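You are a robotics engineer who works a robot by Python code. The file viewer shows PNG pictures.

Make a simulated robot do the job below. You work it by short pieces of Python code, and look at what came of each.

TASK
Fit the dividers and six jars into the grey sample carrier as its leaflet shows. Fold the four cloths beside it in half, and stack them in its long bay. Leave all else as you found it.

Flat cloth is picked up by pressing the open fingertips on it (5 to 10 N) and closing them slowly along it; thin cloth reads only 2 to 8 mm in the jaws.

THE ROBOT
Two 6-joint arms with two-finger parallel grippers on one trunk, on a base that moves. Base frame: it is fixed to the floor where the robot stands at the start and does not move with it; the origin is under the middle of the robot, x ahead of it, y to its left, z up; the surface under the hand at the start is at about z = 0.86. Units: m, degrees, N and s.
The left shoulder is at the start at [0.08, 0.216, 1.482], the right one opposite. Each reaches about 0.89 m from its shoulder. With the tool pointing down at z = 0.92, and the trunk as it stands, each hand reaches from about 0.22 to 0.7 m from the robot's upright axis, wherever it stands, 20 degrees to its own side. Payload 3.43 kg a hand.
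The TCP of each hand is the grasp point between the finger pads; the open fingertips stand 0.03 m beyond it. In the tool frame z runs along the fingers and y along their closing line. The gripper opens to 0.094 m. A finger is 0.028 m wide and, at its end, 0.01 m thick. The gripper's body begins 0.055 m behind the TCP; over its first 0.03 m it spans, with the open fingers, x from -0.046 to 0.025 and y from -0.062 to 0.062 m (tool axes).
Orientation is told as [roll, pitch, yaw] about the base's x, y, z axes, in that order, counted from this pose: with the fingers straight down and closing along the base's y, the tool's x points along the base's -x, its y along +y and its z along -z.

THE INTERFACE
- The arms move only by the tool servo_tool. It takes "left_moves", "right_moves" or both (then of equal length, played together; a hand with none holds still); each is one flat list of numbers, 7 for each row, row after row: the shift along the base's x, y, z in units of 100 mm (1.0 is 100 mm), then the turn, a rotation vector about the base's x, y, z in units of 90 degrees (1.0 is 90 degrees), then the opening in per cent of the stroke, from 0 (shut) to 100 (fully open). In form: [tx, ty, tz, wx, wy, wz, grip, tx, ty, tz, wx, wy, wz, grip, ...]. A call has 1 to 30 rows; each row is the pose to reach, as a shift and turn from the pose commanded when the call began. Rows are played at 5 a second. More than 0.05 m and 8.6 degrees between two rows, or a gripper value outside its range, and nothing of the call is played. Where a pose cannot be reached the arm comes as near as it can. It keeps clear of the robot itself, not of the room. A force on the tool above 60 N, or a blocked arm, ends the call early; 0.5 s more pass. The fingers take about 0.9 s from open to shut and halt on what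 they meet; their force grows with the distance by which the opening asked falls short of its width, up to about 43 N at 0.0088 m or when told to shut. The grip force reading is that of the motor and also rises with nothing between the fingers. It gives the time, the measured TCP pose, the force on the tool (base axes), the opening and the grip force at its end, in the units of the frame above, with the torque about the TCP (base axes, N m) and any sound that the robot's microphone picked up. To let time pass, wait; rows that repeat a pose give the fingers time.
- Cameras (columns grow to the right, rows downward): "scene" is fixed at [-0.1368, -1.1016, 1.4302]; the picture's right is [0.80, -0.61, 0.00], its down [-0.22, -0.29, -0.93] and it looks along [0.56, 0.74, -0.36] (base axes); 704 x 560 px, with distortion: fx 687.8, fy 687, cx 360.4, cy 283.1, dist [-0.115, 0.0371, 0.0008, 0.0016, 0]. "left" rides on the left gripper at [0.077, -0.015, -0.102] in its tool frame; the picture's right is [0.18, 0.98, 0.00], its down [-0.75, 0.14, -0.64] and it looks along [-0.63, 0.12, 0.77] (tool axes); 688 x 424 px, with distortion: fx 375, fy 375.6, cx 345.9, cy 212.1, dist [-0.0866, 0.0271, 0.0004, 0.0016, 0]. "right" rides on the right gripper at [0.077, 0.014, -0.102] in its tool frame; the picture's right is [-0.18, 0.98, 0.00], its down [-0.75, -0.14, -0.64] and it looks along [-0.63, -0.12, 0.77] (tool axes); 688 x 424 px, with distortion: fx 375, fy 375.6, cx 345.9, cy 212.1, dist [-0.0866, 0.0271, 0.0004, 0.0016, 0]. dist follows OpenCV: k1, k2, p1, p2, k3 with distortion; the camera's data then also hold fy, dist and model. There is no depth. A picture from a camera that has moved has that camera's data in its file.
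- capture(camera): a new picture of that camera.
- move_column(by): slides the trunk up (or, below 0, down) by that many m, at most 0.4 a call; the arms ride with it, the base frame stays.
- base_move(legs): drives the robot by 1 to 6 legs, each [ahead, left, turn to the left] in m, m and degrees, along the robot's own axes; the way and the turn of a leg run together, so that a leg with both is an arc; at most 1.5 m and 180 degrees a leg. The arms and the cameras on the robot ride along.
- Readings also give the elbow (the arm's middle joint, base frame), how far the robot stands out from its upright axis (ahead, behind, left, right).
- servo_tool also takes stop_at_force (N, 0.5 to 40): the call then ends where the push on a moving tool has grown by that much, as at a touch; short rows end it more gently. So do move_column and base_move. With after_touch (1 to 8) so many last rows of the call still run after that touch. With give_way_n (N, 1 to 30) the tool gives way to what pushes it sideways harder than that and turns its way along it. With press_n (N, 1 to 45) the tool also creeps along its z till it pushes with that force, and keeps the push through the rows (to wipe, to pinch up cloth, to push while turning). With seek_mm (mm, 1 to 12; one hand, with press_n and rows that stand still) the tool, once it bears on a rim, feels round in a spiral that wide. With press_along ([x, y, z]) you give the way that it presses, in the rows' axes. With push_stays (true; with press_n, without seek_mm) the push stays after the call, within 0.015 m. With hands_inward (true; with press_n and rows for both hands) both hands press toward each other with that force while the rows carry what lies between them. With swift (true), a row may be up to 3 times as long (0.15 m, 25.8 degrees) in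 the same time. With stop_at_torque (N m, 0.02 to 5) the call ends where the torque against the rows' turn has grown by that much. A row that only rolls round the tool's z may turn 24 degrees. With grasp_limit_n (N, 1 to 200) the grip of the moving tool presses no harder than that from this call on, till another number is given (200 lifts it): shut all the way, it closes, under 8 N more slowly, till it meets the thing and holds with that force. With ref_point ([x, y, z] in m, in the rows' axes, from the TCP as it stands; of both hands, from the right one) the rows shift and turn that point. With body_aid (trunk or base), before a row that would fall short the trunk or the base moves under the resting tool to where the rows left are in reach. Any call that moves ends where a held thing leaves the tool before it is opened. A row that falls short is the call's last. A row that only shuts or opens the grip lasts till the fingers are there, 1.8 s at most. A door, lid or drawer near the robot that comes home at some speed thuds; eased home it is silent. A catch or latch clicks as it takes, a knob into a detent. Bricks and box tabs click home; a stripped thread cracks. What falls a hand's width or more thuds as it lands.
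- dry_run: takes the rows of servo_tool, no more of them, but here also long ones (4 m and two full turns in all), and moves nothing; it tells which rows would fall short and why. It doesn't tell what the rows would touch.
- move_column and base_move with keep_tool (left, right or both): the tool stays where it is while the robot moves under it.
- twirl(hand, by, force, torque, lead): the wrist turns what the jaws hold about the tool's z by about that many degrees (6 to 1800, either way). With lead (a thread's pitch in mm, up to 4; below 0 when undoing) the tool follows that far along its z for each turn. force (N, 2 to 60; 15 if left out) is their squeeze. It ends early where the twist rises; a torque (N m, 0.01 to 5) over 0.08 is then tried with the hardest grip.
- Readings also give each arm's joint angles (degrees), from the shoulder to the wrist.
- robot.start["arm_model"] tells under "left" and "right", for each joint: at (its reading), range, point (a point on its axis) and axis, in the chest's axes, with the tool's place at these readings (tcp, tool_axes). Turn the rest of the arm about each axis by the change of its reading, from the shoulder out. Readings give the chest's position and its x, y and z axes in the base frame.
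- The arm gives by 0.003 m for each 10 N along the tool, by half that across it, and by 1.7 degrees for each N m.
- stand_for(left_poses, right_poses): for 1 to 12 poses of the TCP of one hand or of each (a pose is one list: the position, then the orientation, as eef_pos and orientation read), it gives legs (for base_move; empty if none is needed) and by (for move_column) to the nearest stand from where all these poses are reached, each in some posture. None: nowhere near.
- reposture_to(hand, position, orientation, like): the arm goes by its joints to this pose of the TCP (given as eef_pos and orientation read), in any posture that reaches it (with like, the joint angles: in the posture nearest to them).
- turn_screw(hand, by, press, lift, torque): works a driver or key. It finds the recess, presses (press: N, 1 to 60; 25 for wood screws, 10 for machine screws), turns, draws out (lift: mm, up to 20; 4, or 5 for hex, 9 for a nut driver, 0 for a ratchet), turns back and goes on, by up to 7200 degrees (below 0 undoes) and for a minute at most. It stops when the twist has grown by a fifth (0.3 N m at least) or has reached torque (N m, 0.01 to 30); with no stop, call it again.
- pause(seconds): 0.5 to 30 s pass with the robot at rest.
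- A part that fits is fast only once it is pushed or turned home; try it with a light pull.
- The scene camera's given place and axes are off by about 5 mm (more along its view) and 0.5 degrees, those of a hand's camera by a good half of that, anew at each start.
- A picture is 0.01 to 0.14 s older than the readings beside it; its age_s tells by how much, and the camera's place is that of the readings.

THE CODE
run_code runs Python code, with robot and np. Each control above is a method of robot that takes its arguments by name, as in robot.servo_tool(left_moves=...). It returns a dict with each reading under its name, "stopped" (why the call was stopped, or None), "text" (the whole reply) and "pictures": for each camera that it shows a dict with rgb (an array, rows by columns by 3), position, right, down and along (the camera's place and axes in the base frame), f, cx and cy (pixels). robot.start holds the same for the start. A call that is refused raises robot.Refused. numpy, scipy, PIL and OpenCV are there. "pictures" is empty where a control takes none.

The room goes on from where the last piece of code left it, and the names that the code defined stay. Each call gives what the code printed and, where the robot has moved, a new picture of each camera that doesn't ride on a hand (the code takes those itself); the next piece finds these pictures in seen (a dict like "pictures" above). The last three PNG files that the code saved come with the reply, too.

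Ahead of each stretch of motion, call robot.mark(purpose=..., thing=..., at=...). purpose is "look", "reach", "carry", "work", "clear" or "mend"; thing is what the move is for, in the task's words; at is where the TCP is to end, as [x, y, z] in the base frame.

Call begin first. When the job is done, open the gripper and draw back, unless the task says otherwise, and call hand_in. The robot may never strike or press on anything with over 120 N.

Request:
begin()

```text
The code runs in /workdir/runs/start0.
t: 0.0
left_eef_pos: [0.5728, 0.0981, 1.0084]
left_orientation: [0.0, 0.1, 0.0]
left_wrist_force: [0.0, 0.0, 0.0]
left_moment: [0.0, 0.0, 0.0]
left_gripper_width: 0.0941
left_finger_force: 0.0
left_joint angles: [-13.4, 25.6, 0.0, 78.7, 0.0, -104.3, 13.4]
left_elbow: [0.265, 0.172, 1.171]
right_eef_pos: [0.4027, -0.2824, 1.0082]
right_orientation: [-0.1, 0.0, 0.0]
right_wrist_force: [0.0, 0.0, 0.0]
right_moment: [0.0, 0.0, 0.0]
right_gripper_width: 0.0941
right_finger_force: 0.1
right_joint angles: [11.6, -2.1, 0.0, 116.0, -0.1, -113.8, -11.7]
right_elbow: [0.103, -0.22, 1.119]
trunk travel left (down, up): [-0.814, 0.026]
robot x, y, heading: [-0.0019, 0.0024, 0.1]
stands out: [0.62, 0.33, 0.3, 0.34]
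chest position: [0.0003, -0.0001, 1.4822]
chest axes: [[1.0, 0.0, -0.0002], [0.0, 1.0, 0.0], [0.0002, 0.0, 1.0]]
at 0 s; pictures: scene
```

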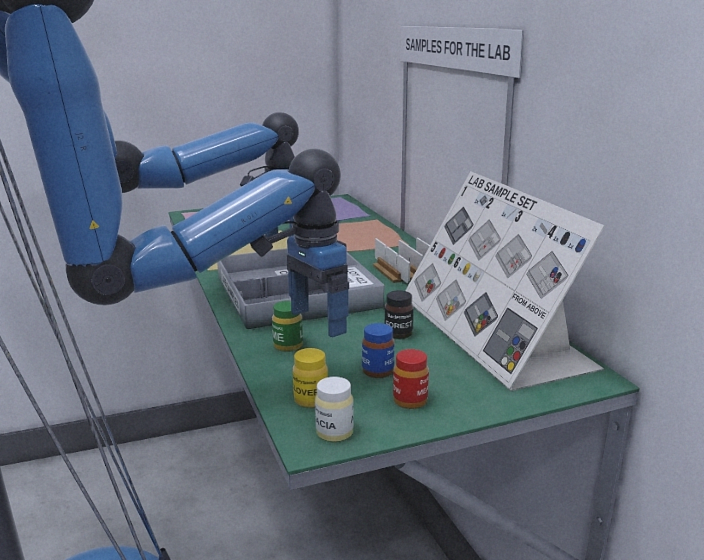

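```python
from PIL import Image
import cv2, json
print(robot.start.keys())
print(robot.start['pictures'].keys())
def save(p,name,scale=1):
    im=Image.fromarray(p['rgb'])
    if scale!=1: im=im.resize((int(im.width*scale),int(im.height*scale)),Image.LANCZOS)
    im.save(name)
P={}
for c in ['left','right','scene']:
    r=robot.capture(camera=c)
    p=r['pictures'][c]
    P[c+'0']=p
    print(c,{k:v for k,v in p.items() if k!='rgb'})
    save(p,c+'0.png',2)
print(robot.start['arm_model'])
```

```text
dict_keys(['stopped', 'text', 't', 'left_eef_pos', 'left_orientation', 'left_wrist_force', 'left_moment', 'left_gripper_width', 'left_finger_force', 'left_joint angles', 'left_elbow', 'right_eef_pos', 'right_orientation', 'right_wrist_force', 'right_moment', 'right_gripper_width', 'right_finger_force', 'right_joint angles', 'right_elbow', 'trunk travel left (down, up)', 'robot x, y, heading', 'stands out', 'chest position', 'chest axes', 'pictures', 'arm_model'])
dict_keys(['scene', 'right', 'left'])
left {'position': array([0.496 , 0.0831, 1.1119]), 'right': array([-0.185 ,  0.9827,  0.0014]), 'down': array([0.7547, 0.1412, 0.6406]), 'along': array([ 0.6294,  0.1196, -0.7678]), 'f': 375.0, 'cx': 345.9, 'cy': 212.1, 'fy': 375.6, 'dist': array([-0.0866,  0.0271,  0.0004,  0.0016,  0.    ]), 'model': 'radial', 'age_s': 0.052}
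right {'position': array([ 0.3256, -0.2682,  1.1095]), 'right': array([ 1.833e-01,  9.830e-01, -7.000e-04]), 'down': array([ 0.7536, -0.14  ,  0.6422]), 'along': array([ 0.6312, -0.1182, -0.7665]), 'f': 375.0, 'cx': 345.9, 'cy': 212.1, 'fy': 375.6, 'dist': array([-0.0866,  0.0271,  0.0004,  0.0016,  0.    ]), 'model': 'radial', 'age_s': 0.037}
scene {'position': array([-0.1368, -1.1016,  1.4302]), 'right': array([ 0.796 , -0.6053,  0.    ]), 'down': array([-0.2207, -0.2902, -0.9312]), 'along': array([ 0.5636,  0.7412, -0.3645]), 'f': 687.8, 'cx': 360.4, 'cy': 283.1, 'fy': 687.0, 'dist': array([-0.115 ,  0.0371,  0.0008,  0.0016,  0.    ]), 'model': 'radial', 'age_s': 0.055}
{'left': {'at': [-13.42, 25.56, 0.0, 78.68, -0.02, -104.33, 13.44], 'range': [[-107.0, 107.0], [-66.0, 124.0], [0.0, 0.0], [2.0, 147.0], [-164.0, 164.0], [-115.0, 115.0], [-172.0, 172.0]], 'point': [[0.0797, 0.2157, 0.1021], [0.0797, 0.2157, 0.0002], [0.1253, 0.2048, -0.0979], [0.2643, 0.1716, -0.3107], [0.369, 0.1466, -0.3216], [0.5726, 0.098, -0.2684], [0.5725, 0.0981, -0.3384]], 'axis': [[-0.0002, 0.0, 1.0], [-0.2322, -0.9727, 0.0], [0.0, 0.0, 0.0], [-0.2322, -0.9727, 0.0], [-0.9427, 0.225, -0.2463], [-0.2321, -0.9727, -0.0004], [0.0011, -0.0007, 1.0]], 'slides': [False, False, False, False, False, False, False], 'tcp': [0.5723, 0.0982, -0.4734], 'tool_axes': [[-1.0, -0.0004, 0.0011], [-0.0004, 1.0, 0.0007], [-0.0011, 0.0007, -1.0]]}, 'right': {'at': [11.65, -2.09, 0.0, 115.95, -0.07, -113.81, -11.69], 'range': [[-107.0, 107.0], [-66.0, 124.0], [0.0, 0.0], [2.0, 147.0], [-164.0, 164.0], [-115.0, 115.0], [-172.0, 172.0]], 'point': [[0.0797, -0.2156, 0.1021], [0.0797, -0.2156, 0.0002], [0.0758, -0.2148, -0.1084], [0.103, -0.2204, -0.3633], [0.2087, -0.2422, -0.356], [0.4021, -0.282, -0.2686], [0.4022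, -0.2821, -0.3386]], 'axis': [[0.0002, 0.0, -1.0], [-0.2019, -0.9794, 0.0], [0.0, 0.0, 0.0], [-0.2019, -0.9794, 0.0], [0.8956, -0.1846, 0.4048], [-0.2023, -0.9793, 0.001], [0.0009, -0.0012, -1.0]], 'slides': [False, False, False, False, False, False, False], 'tcp': [0.4023, -0.2823, -0.4736], 'tool_axes': [[-1.0, -0.0002, -0.0009], [-0.0002, 1.0, -0.0012], [0.0009, -0.0012, -1.0]]}}
at 0 s; pictures: left0.png, right0.png, scene0.png
```

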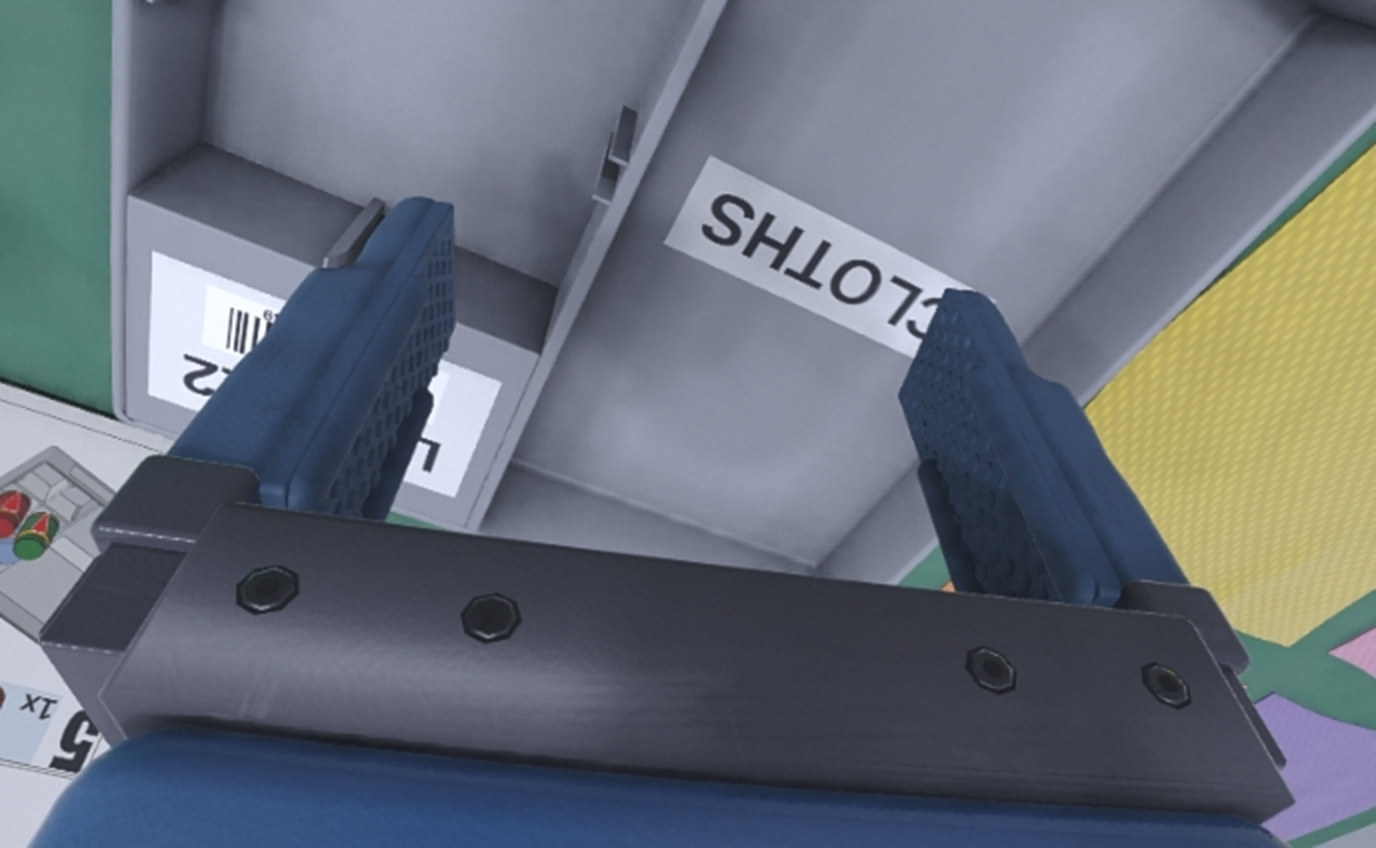

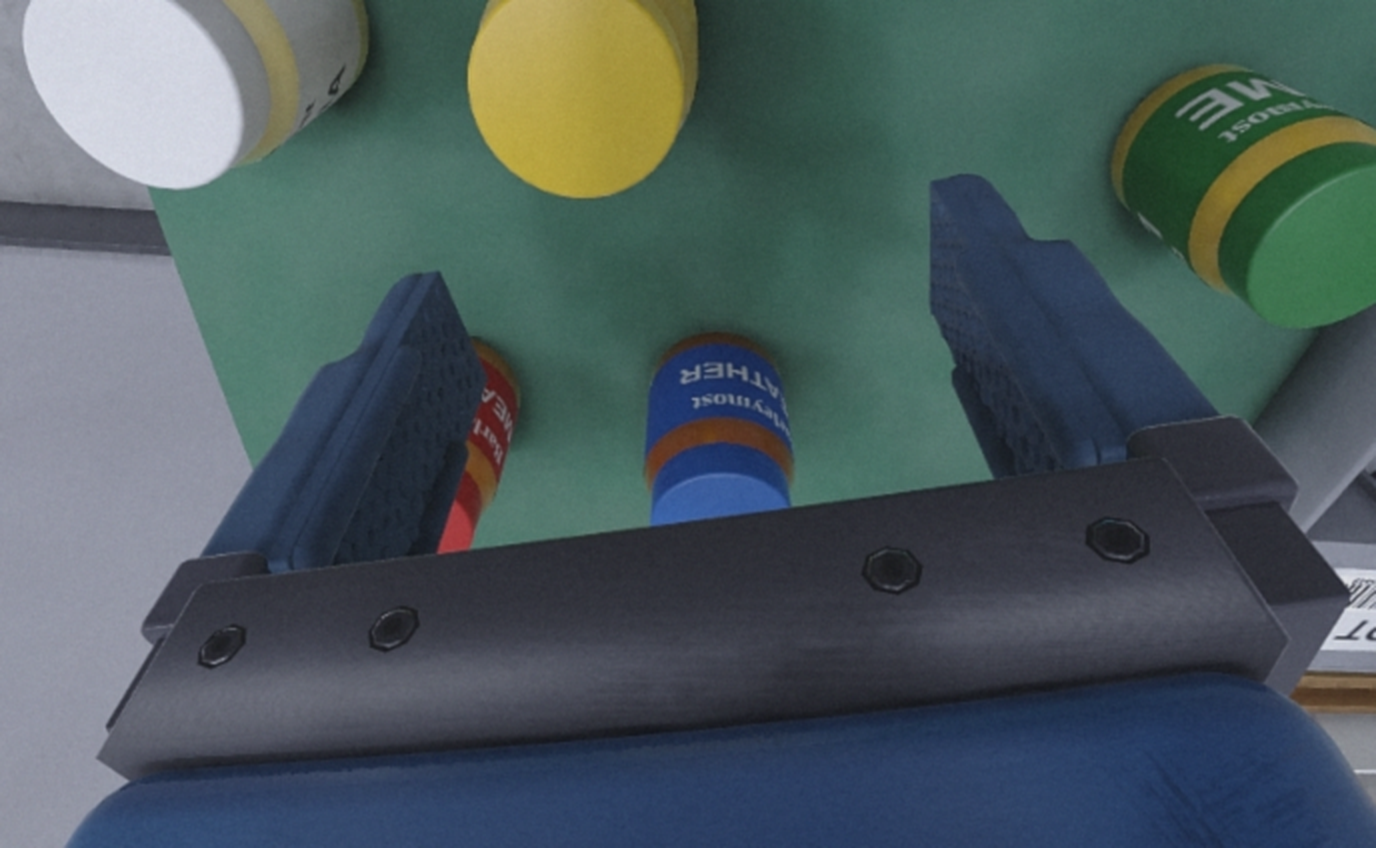

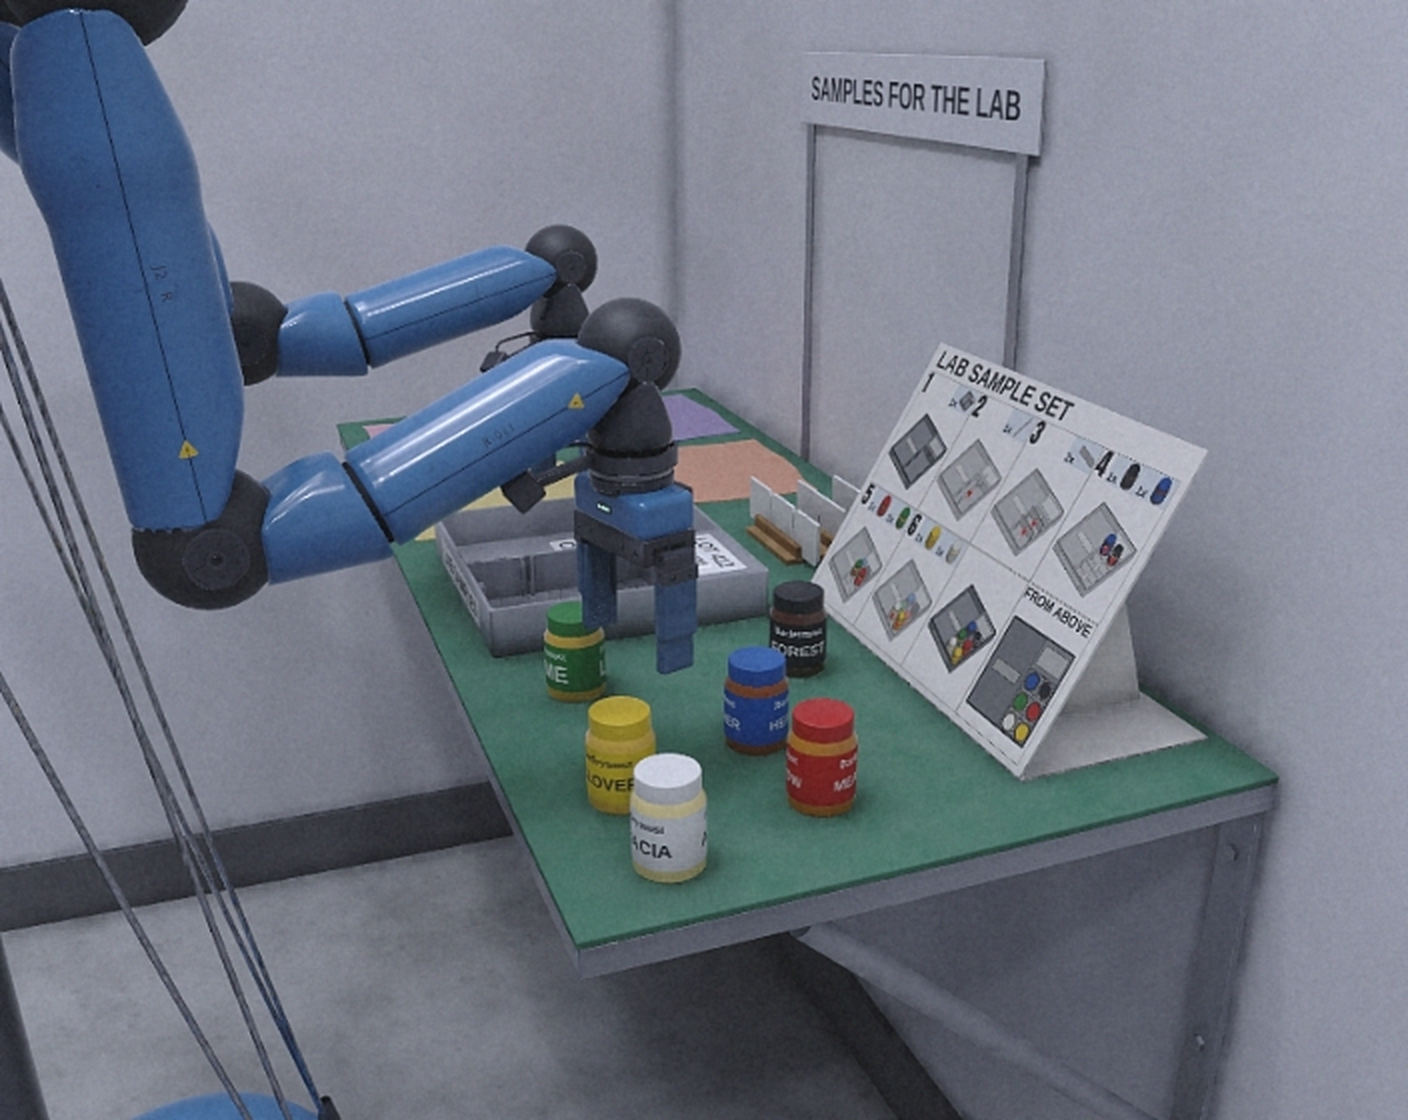

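```python
ims=[robot.capture(camera='scene')['pictures']['scene']['rgb'].astype(float) for i in range(6)]
print([np.abs(ims[0]-i).mean() for i in ims])
avg=np.mean(ims,0)
S0=avg
src=np.float32([[940,343],[1208,450],[1024,779],[812,578]])/2
W,H=1500,1100
dst=np.float32([[0,0],[W,0],[W,H],[0,H]])
M=cv2.getPerspectiveTransform(src,dst)
Image.fromarray(cv2.warpPerspective(avg.astype(np.uint8),M,(W,H),flags=cv2.INTER_LANCZOS4)).save('leaf.png')
def crop(rgb,x0,y0,x1,y1,s,name):
    im=Image.fromarray(np.clip(rgb,0,255).astype(np.uint8)).crop((x0,y0,x1,y1))
    im.resize((int(im.width*s),int(im.height*s)),Image.LANCZOS).save(name)
crop(avg,200,190,460,350,5,'c1.png')
```

```text
[np.float64(0.0), np.float64(2.5688827448593075), np.float64(2.5623300527597404), np.float64(2.5640946293290043), np.float64(2.5710616206709958), np.float64(2.5654981737012985)]
at 0 s; pictures: leaf.png, c1.png
```

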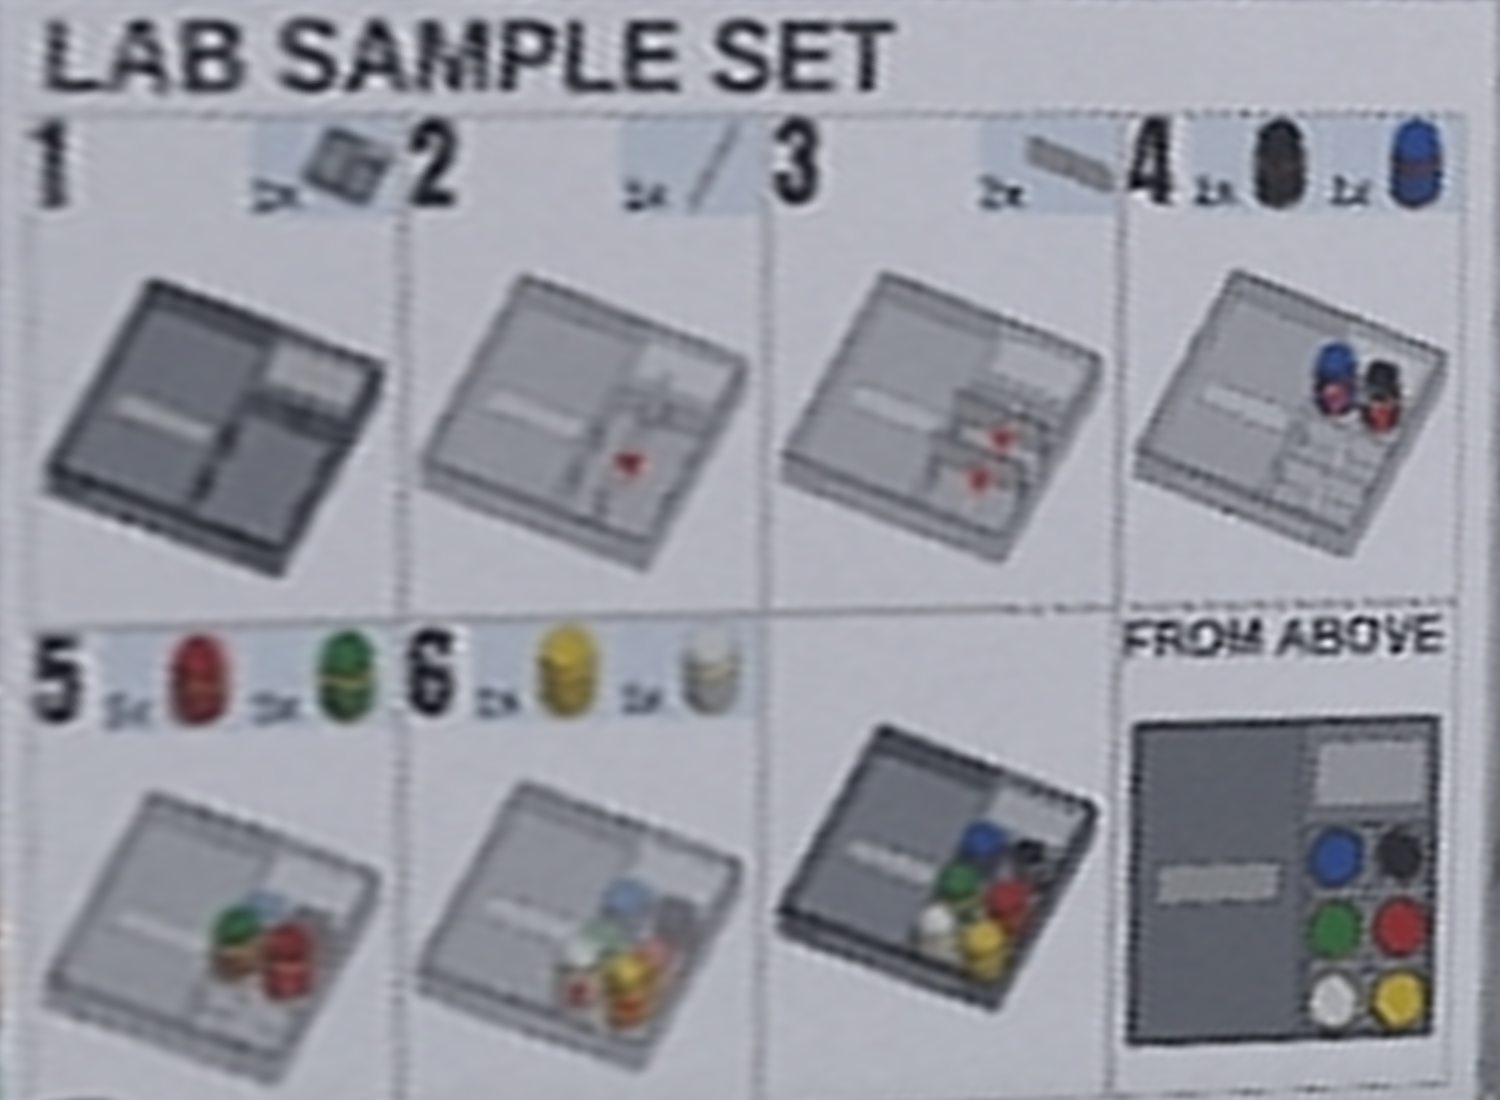

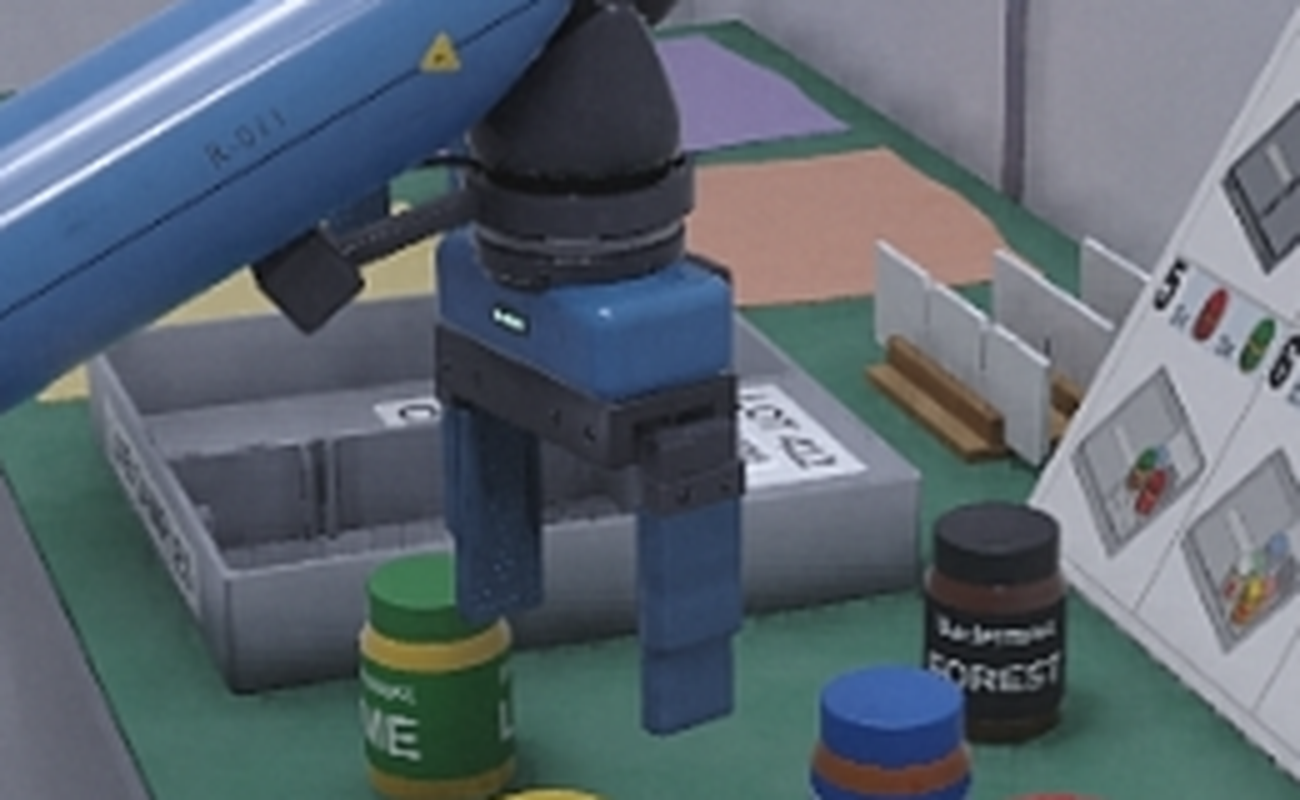

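```python
from scipy.spatial.transform import Rotation as Rot
from scipy.optimize import least_squares
def Kmat(p): return np.array([[p['f'],0,p['cx']],[0,p['fy'],p['cy']],[0,0,1.]])
def Rcam(p):
    R=np.array([p['right'],p['down'],p['along']]); u,s,vt=np.linalg.svd(R); return u@vt
def ray(p,uv):
    n=cv2.undistortPointsIter(np.array(uv,float).reshape(-1,1,2),Kmat(p),np.array(p['dist'],float),None,None,(3,100,1e-9)).reshape(-1,2)
    d=np.c_[n,np.ones(len(n))]@Rcam(p)
    return d/np.linalg.norm(d,axis=1,keepdims=True)
def onz(p,uv,z):
    d=ray(p,uv); o=np.array(p['position'])
    r=o+d*((z-o[2])/d[:,2])[:,None]
    return r[0] if np.ndim(uv)==1 else r
def proj(p,X):
    X=np.array(X,float); one=X.ndim==1; X=X.reshape(-1,3)
    c=(X-np.array(p['position']))@Rcam(p).T
    x=c[:,0]/c[:,2]; y=c[:,1]/c[:,2]; k1,k2,p1,p2,k3=p['dist']
    r2=x*x+y*y; f=1+k1*r2+k2*r2*r2+k3*r2**3
    xd=x*f+2*p1*x*y+p2*(r2+2*x*x); yd=y*f+p1*(r2+2*y*y)+2*p2*x*y
    uv=np.c_[p['f']*xd+p['cx'],p['fy']*yd+p['cy']]
    uv[(c[:,2]<=0.005)|(r2>2.2)]=-1e4
    return uv[0] if one else uv
def tri(obs):
    A=np.zeros((3,3));b=np.zeros(3)
    for p,uv in obs:
        d=ray(p,uv)[0];o=np.array(p['position']);M=np.eye(3)-np.outer(d,d);A+=M;b+=M@o
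    X=np.linalg.solve(A,b)
    return X,[np.round(proj(p,X)-np.array(uv),1) for p,uv in obs]
def cap(c,n=4):
    ps=[robot.capture(camera=c)['pictures'][c] for i in range(n)]
    p=dict(ps[-1]); p['rgb']=np.mean([q['rgb'].astype(float) for q in ps],0).round().astype(np.uint8); return p
def ortho(p,x0,x1,y0,y1,z,ppm,name=None,grid=0.05,gain=1.0):
    # image: up=+x, left=+y
    H=int((x1-x0)*ppm);W=int((y1-y0)*ppm)
    xs=x1-(np.arange(H)+.5)/ppm; ys=y1-(np.arange(W)+.5)/ppm
    X,Y=np.meshgrid(xs,ys,indexing='ij')
    uv=proj(p,np.c_[X.ravel(),Y.ravel(),np.full(X.size,z)]).astype(np.float32).reshape(H,W,2)
    im=cv2.remap(p['rgb'],uv[...,0],uv[...,1],cv2.INTER_CUBIC)
    im=np.clip(im*gain,0,255).astype(np.uint8)
    if grid:
        for gx in np.arange(np.ceil(x0/grid)*grid,x1,grid):
            r=int((x1-gx)*ppm); cv2.line(im,(0,r),(12,r),(255,255,0),1); cv2.putText(im,'%.2f'%gx,(14,r+4),0,0.45,(255,255,0),1)
            for gy in np.arange(np.ceil(y0/grid)*grid,y1,grid):
                c=int((y1-gy)*ppm); cv2.drawMarker(im,(c,r),(255,0,0),cv2.MARKER_CROSS,7,1)
        for gy in np.arange(np.ceil(y0/grid)*grid,y1,grid):
            c=int((y1-gy)*ppm); cv2.putText(im,'%.2f'%gy,(c-16,14),0,0.45,(255,255,0),1)
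    if name: Image.fromarray(im).save(name)
    return im
np.set_printoptions(precision=4,suppress=True,linewidth=160)
P['scene0']=cap('scene',8);P['left0']=cap('left');P['right0']=cap('right')
s=P['scene0']
ortho(s,0.15,1.25,-0.7,1.0,0.86,850,'o1.png',0.1)
for nm,uv in dict(table_fr=(578,948),table_br=(1278,778),table_fl=(338,424),table_bl=(694,390),carr_fr_bot=(494,656),carr_br_bot=(768,616),leaf_r=(1024,779),leaf_l=(812,578)).items():
    print(nm,onz(s,np.array(uv)/2-0.25,0.86))
```

```text
table_fr [ 0.2442 -0.4419  0.86  ]
table_br [ 0.8209 -0.6032  0.86  ]
table_fl [0.6381 0.9134 0.86  ]
table_bl [1.2069 0.7422 0.86  ]
carr_fr_bot [0.4225 0.0015 0.86  ]
carr_br_bot [ 0.6981 -0.0839  0.86  ]
leaf_r [ 0.653  -0.4726  0.86  ]
leaf_l [ 0.8043 -0.0309  0.86  ]
at 0 s; pictures: o1.png
```

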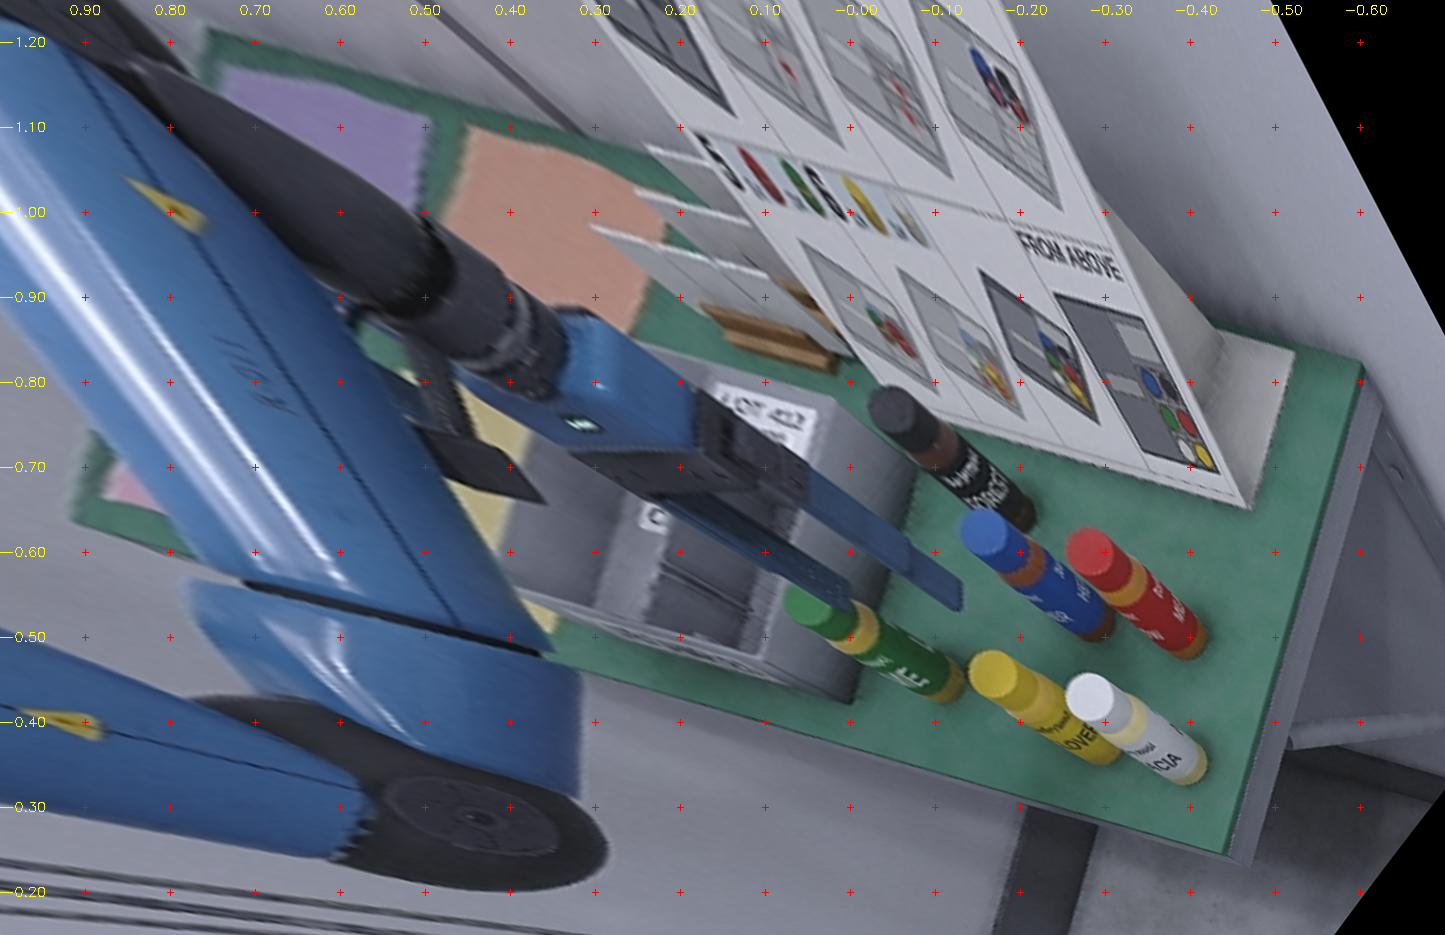

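```python
l=P['left0']
crop(l['rgb'],30,0,370,280,4,'a.png')
crop(s['rgb'],360,225,450,300,12,'b.png')
crop(s['rgb'],205,235,400,340,7,'c.png')
```

```text
at 0 s; pictures: a.png, b.png, c.png
```

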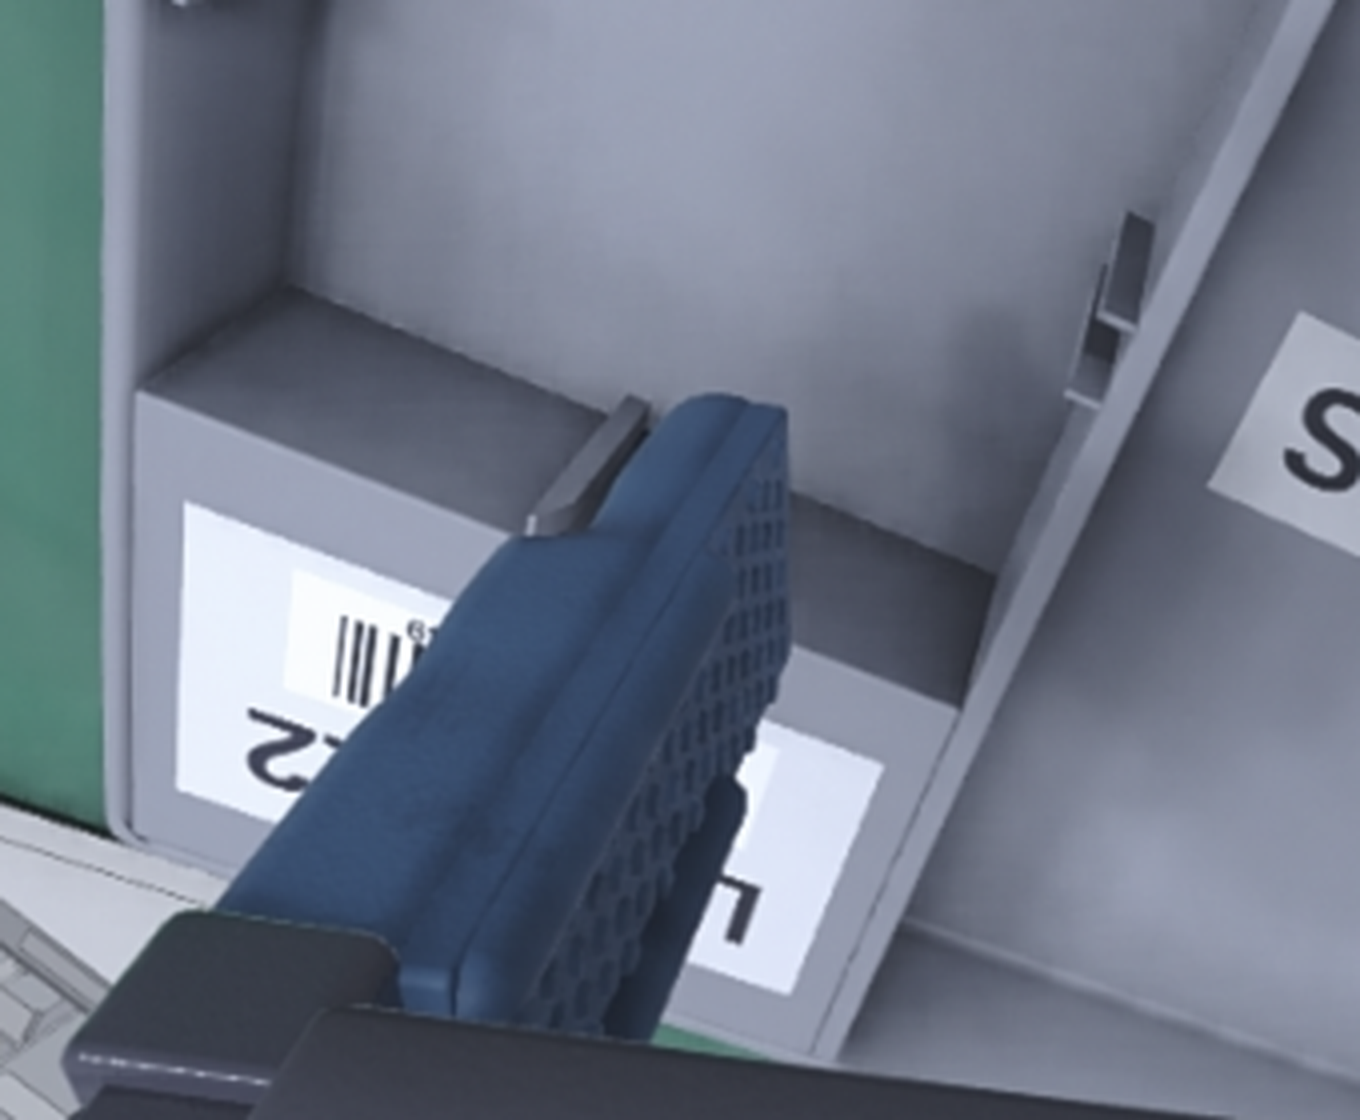

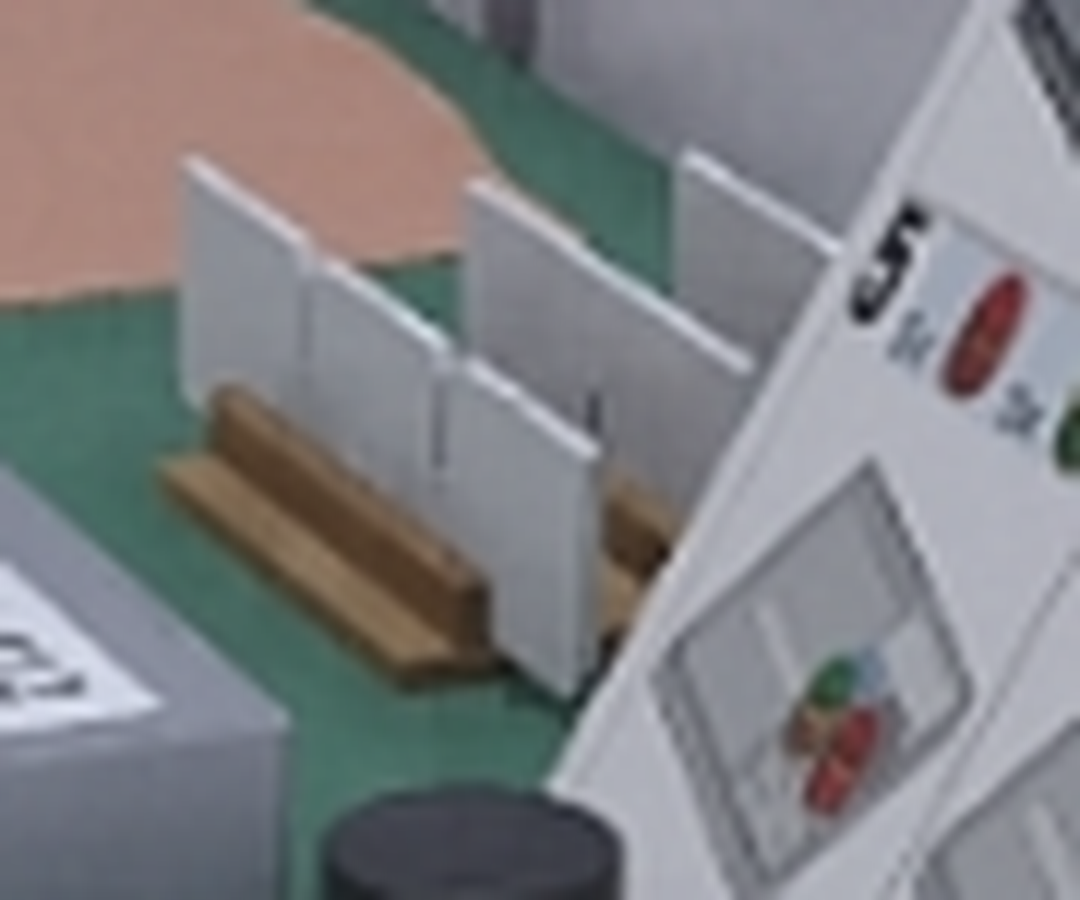

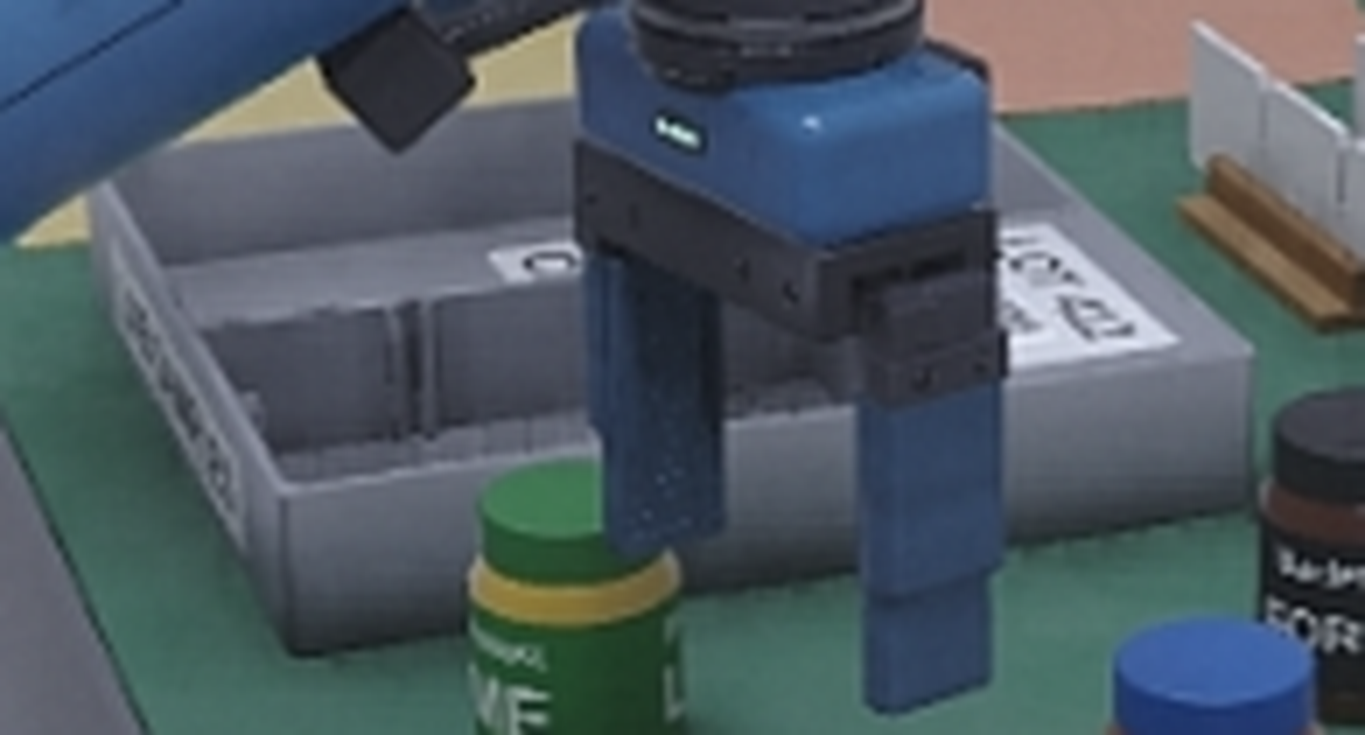

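```python
def cp(x0,y0,sc,u,v): return np.array([x0+(u+.5)/sc-.5,y0+(v+.5)/sc-.5])
TH=np.radians(-16.3)
U=np.array([np.cos(TH),np.sin(TH),0]);V=np.array([-np.sin(TH),np.cos(TH),0]);Z=np.array([0,0,1.])
def uvz(X): X=np.array(X); return np.stack([X@U,X@V,X@Z],-1)
def xyz(u,v,z): return u*U+v*V+z*Z
def height(p,base,uvtop):
    o=np.array(p['position']);d=ray(p,uvtop)[0]
    t=((base-o)[:2]@d[:2])/(d[:2]@d[:2]); return (o+t*d)
b=onz(s,cp(205,235,7,292,656),0.86); print('carr FR',b,uvz(b),height(s,b,cp(205,235,7,284,494)))
b=onz(s,cp(205,235,7,1252,506),0.86); print('carr BR',b,uvz(b),height(s,b,cp(205,235,7,1252,348)))
print(tri([(s,cp(205,235,7,1252,348)),(l,cp(30,0,4,108,838))]))
print(tri([(s,cp(205,235,7,1182,341)),(l,cp(30,0,4,177,790))]))
for nm,q in dict(FR=(284,494),BR=(1252,348),FL=(90,150)).items():
    X=onz(s,cp(205,235,7,*q),0.918);print(nm,X,uvz(X))
b=onz(s,cp(360,225,12,402,690),0.86);print('rack',b,uvz(b))
b=onz(s,cp(360,225,12,160,485),0.86);print('rack',b,uvz(b))
b=onz(s,cp(360,225,12,572,700),0.866);print('long bottom',b,uvz(b),height(s,b,cp(360,225,12,585,457)))
for q in [(190,158),(592,452),(475,180),(748,366),(688,152)]:
    X=onz(s,cp(360,225,12,*q),0.92);print(q,X,uvz(X))
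for q in [(136,390),(958,712),(130,835),(1100,313),(1068,392)]:
    X=onz(l,cp(30,0,4,*q),0.918);print(q,X,uvz(X))
for q in [(292,287),(998,575),(908,920)]:
    X=onz(l,cp(30,0,4,*q),0.864);print(q,X,uvz(X))
ortho(l,0.45,0.85,-0.12,0.35,0.918,2500,'a.png')
crop(s['rgb'],255,280,450,450,6,'b.png')
```

```text
carr FR [ 0.4205 -0.0002  0.86  ] [0.4037 0.1179 0.86  ] [ 0.4213 -0.0005  0.9092]
carr BR [ 0.7006 -0.0799  0.86  ] [0.6948 0.12   0.86  ] [ 0.7001 -0.0795  0.9107]
(array([ 0.6921, -0.0891,  0.9156]), [array([-0.,  0.]), array([-0.1,  0.1])])
(array([ 0.6785, -0.0731,  0.9158]), [array([-0.1,  0.2]), array([-0.2,  0.5])])
FR [ 0.4119 -0.0192  0.918 ] [0.4007 0.0972 0.918 ]
BR [ 0.6884 -0.0938  0.918 ] [0.687  0.1032 0.918 ]
FL [0.4979 0.2734 0.918 ] [0.4011 0.4022 0.918 ]
rack [0.8081 0.0179 0.86  ] [0.7706 0.244  0.86  ]
rack [0.8426 0.1361 0.86  ] [0.7705 0.3671 0.86  ]
long bottom [ 0.8203 -0.0171  0.866 ] [0.7921 0.2138 0.866 ] [ 0.8212 -0.0179  0.9145]
(190, 158) [0.8661 0.1567 0.92  ] [0.7873 0.3935 0.92  ]
(592, 452) [ 0.8139 -0.0282  0.92  ] [0.7891 0.2014 0.92  ]
(475, 180) [0.9029 0.1103 0.92  ] [0.8357 0.3592 0.92  ]
(748, 366) [ 0.8694 -0.0093  0.92  ] [0.837  0.2351 0.92  ]
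(688, 152) [0.9499 0.0983 0.92  ] [0.8841 0.361  0.92  ]
(136, 390) [ 0.6018 -0.0575  0.918 ] [0.5938 0.1138 0.918 ]
(958, 712) [0.6361 0.0607 0.918 ] [0.5935 0.2368 0.918 ]
(130, 835) [ 0.6881 -0.0826  0.918 ] [0.6836 0.1139 0.918 ]
(1100, 313) [0.5691 0.0751 0.918 ] [0.5251 0.2318 0.918 ]
(1068, 392) [0.5807 0.0722 0.918 ] [0.5371 0.2322 0.918 ]
(292, 287) [ 0.6075 -0.0639  0.864 ] [0.601  0.1092 0.864 ]
(998, 575) [0.6425 0.06   0.864 ] [0.5998 0.2379 0.864 ]
(908, 920) [0.7342 0.0464 0.864 ] [0.6916 0.2506 0.864 ]
at 0 s; pictures: a.png, b.png
```

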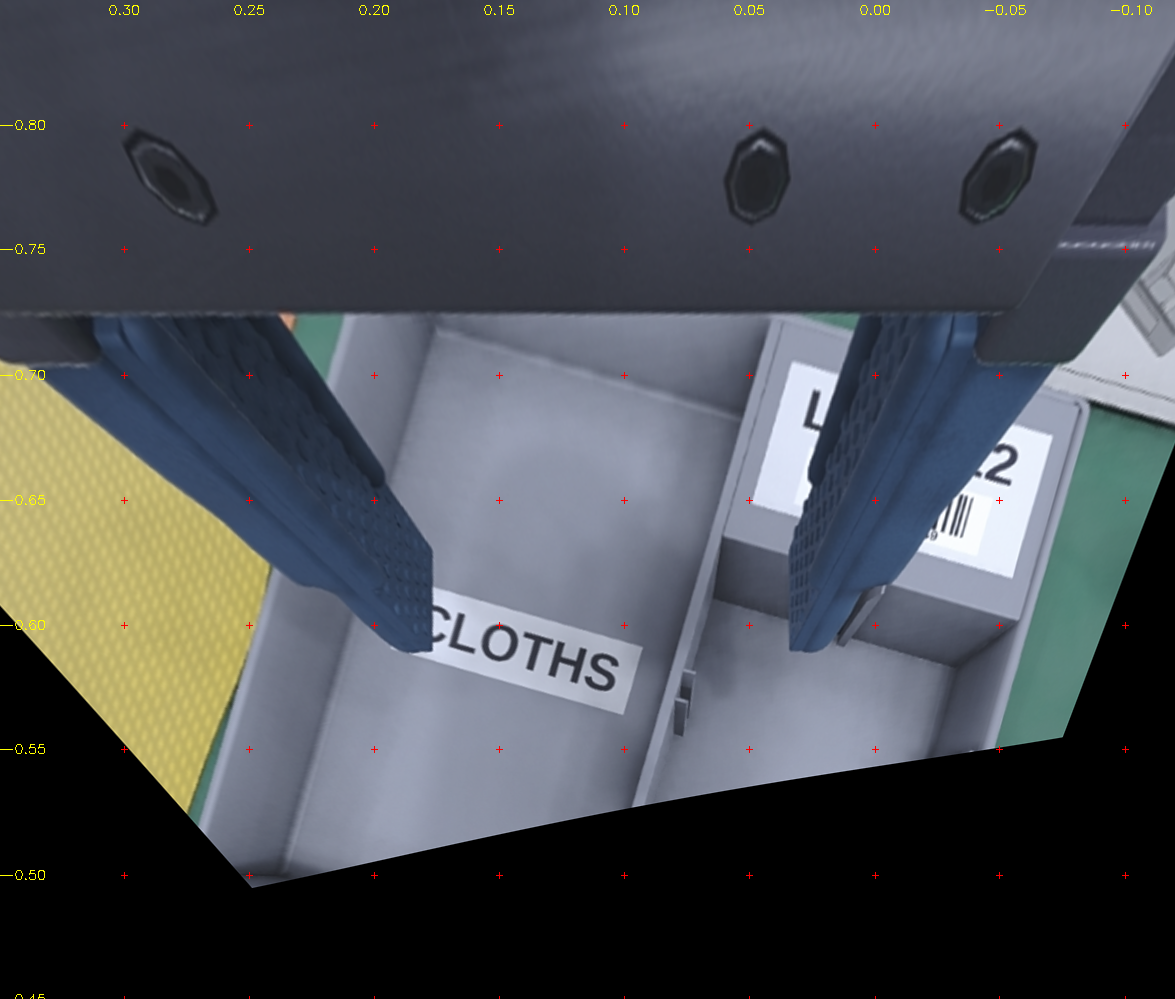

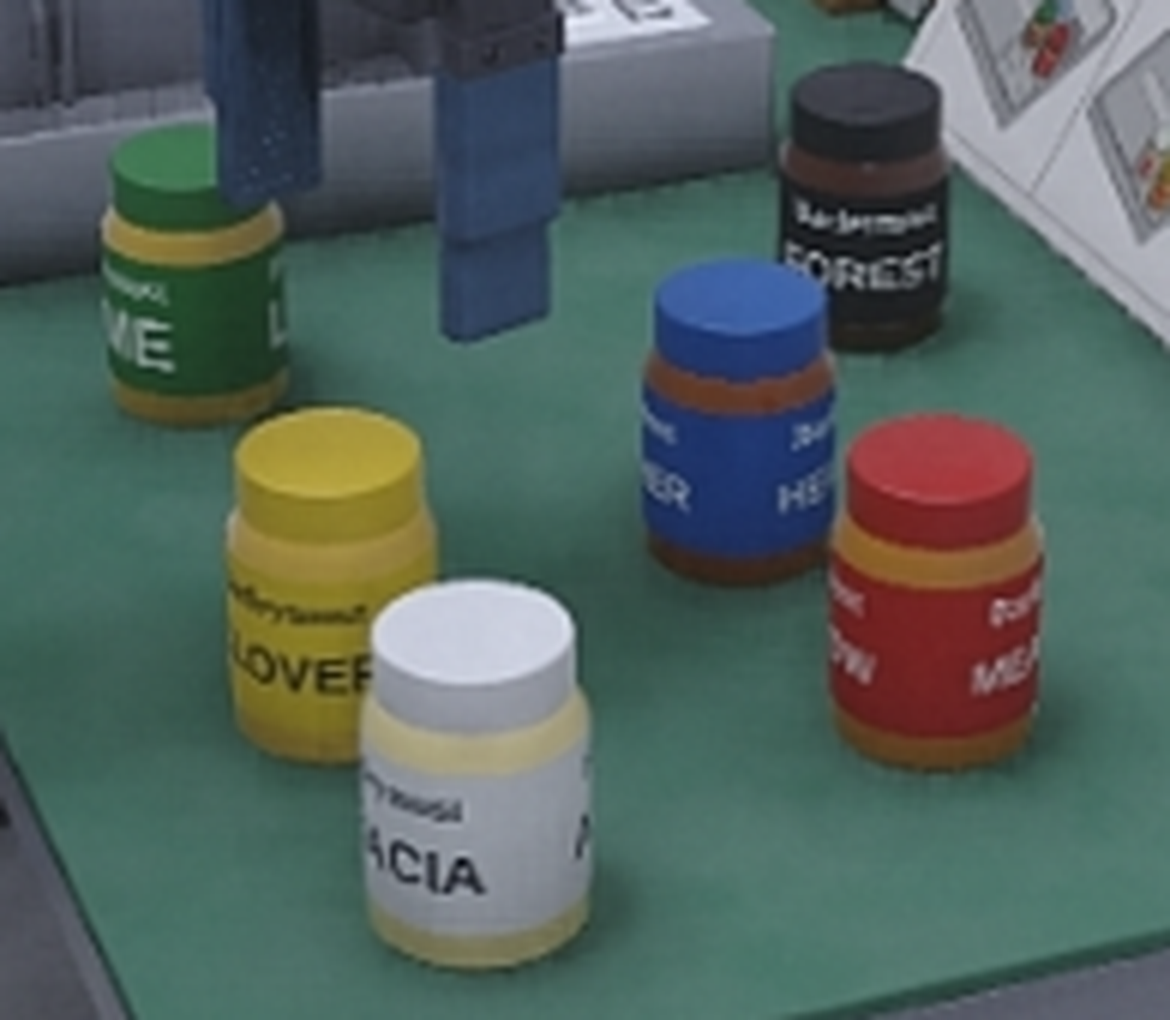

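```python
def leg_to(cur,tgt):
    x,y,h=cur; d=Rot.from_euler('z',-h,degrees=True).apply([tgt[0]-x,tgt[1]-y,0])[:2]
    th=np.radians(tgt[2]-h)
    k=1 if abs(th)<1e-6 else np.sin(th/2)/(th/2)
    a=Rot.from_euler('z',-th/2).apply([d[0],d[1],0])[:2]/k
    return [float(a[0]),float(a[1]),float(np.degrees(th))]
def basepose(r):
    c=np.array(r['chest position']);ax=np.array(r['chest axes'])
    return [c[0],c[1],np.degrees(np.arctan2(ax[0][1],ax[0][0]))]
def show(r):
    print('t',r['t'],'stopped',r['stopped'])
    for h in ['left','right']:
        print(h,'uvz',uvz(r[h+'_eef_pos']),'ori',r[h+'_orientation'],'F',r[h+'_wrist_force'],'M',r[h+'_moment'],'w',r[h+'_gripper_width'],'ff',r[h+'_finger_force'],'j',r[h+'_joint angles'])
    b=basepose(r);print('base uv',uvz([b[0],b[1],r['chest position'][2]]),'head',round(b[2],2))
ST1=list(xyz(0.19,0.235,0)[:2])+[-32]
lg=np.array(leg_to([0,0,0],ST1));print(ST1,lg)
robot.mark(purpose='reach',thing='long divider',at=list(xyz(0.79,0.297,0.93)))
r=robot.base_move(legs=[list(lg*0.65)])
print(r['text']);show(r)
P['left1']=cap('left');P['right1']=cap('right');P['scene1']=cap('scene',8)
def saver(p,name,scale=2):
    Image.fromarray(p['rgb']).resize((int(p['rgb'].shape[1]*scale),int(p['rgb'].shape[0]*scale)),Image.LANCZOS).save(name)
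saver(P['left1'],'a.png');saver(P['right1'],'b.png')
```

```text
[np.float64(0.24831968207167066), np.float64(0.17222756891921925), -32] [  0.1937   0.2371 -32.    ]
t: 2.4
left_eef_pos: [0.725, 0.0131, 1.0076]
left_orientation: [0.0, 0.2, -21.0]
left_wrist_force: [-0.6, -0.5, 3.8]
left_moment: [0.05, -0.04, 0.03]
left_gripper_width: 0.0941
left_finger_force: 0.1
left_joint angles: [-13.4, 25.5, 0.0, 78.7, 0.0, -104.4, 13.4]
left_elbow: [0.462, 0.192, 1.171]
right_eef_pos: [0.4299, -0.2812, 1.0081]
right_orientation: [-0.1, 0.1, -21.0]
right_wrist_force: [0.9, 1.9, -1.8]
right_moment: [-0.35, 0.21, 0.06]
right_gripper_width: 0.0941
right_finger_force: 0.1
right_joint angles: [11.6, -2.1, 0.0, 116.0, -0.1, -113.8, -11.7]
right_elbow: [0.171, -0.116, 1.119]
trunk travel left (down, up): [-0.814, 0.026]
robot x, y, heading: [0.1514, 0.1263, -20.7]
stands out: [0.62, 0.38, 0.38, 0.35]
chest position: [0.1562, 0.1268, 1.4822]
chest axes: [[0.9334, -0.3588, -0.0014], [0.3588, 0.9334, -0.0009], [0.0016, 0.0003, 1.0]]
t 2.4 stopped None
left uvz [0.6922 0.2161 1.0076] ori [0.0, 0.2, -21.0] F [-0.6, -0.5, 3.8] M [0.05, -0.04, 0.03] w 0.0941 ff 0.1 j [-13.4, 25.5, 0.0, 78.7, 0.0, -104.4, 13.4]
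right uvz [ 0.4915 -0.1492  1.0081] ori [-0.1, 0.1, -21.0] F [0.9, 1.9, -1.8] M [-0.35, 0.21, 0.06] w 0.0941 ff 0.1 j [11.6, -2.1, 0.0, 116.0, -0.1, -113.8, -11.7]
base uv [0.1143 0.1655 1.4822] head -21.03
at 2 s; pictures: scene, a.png, b.png
```

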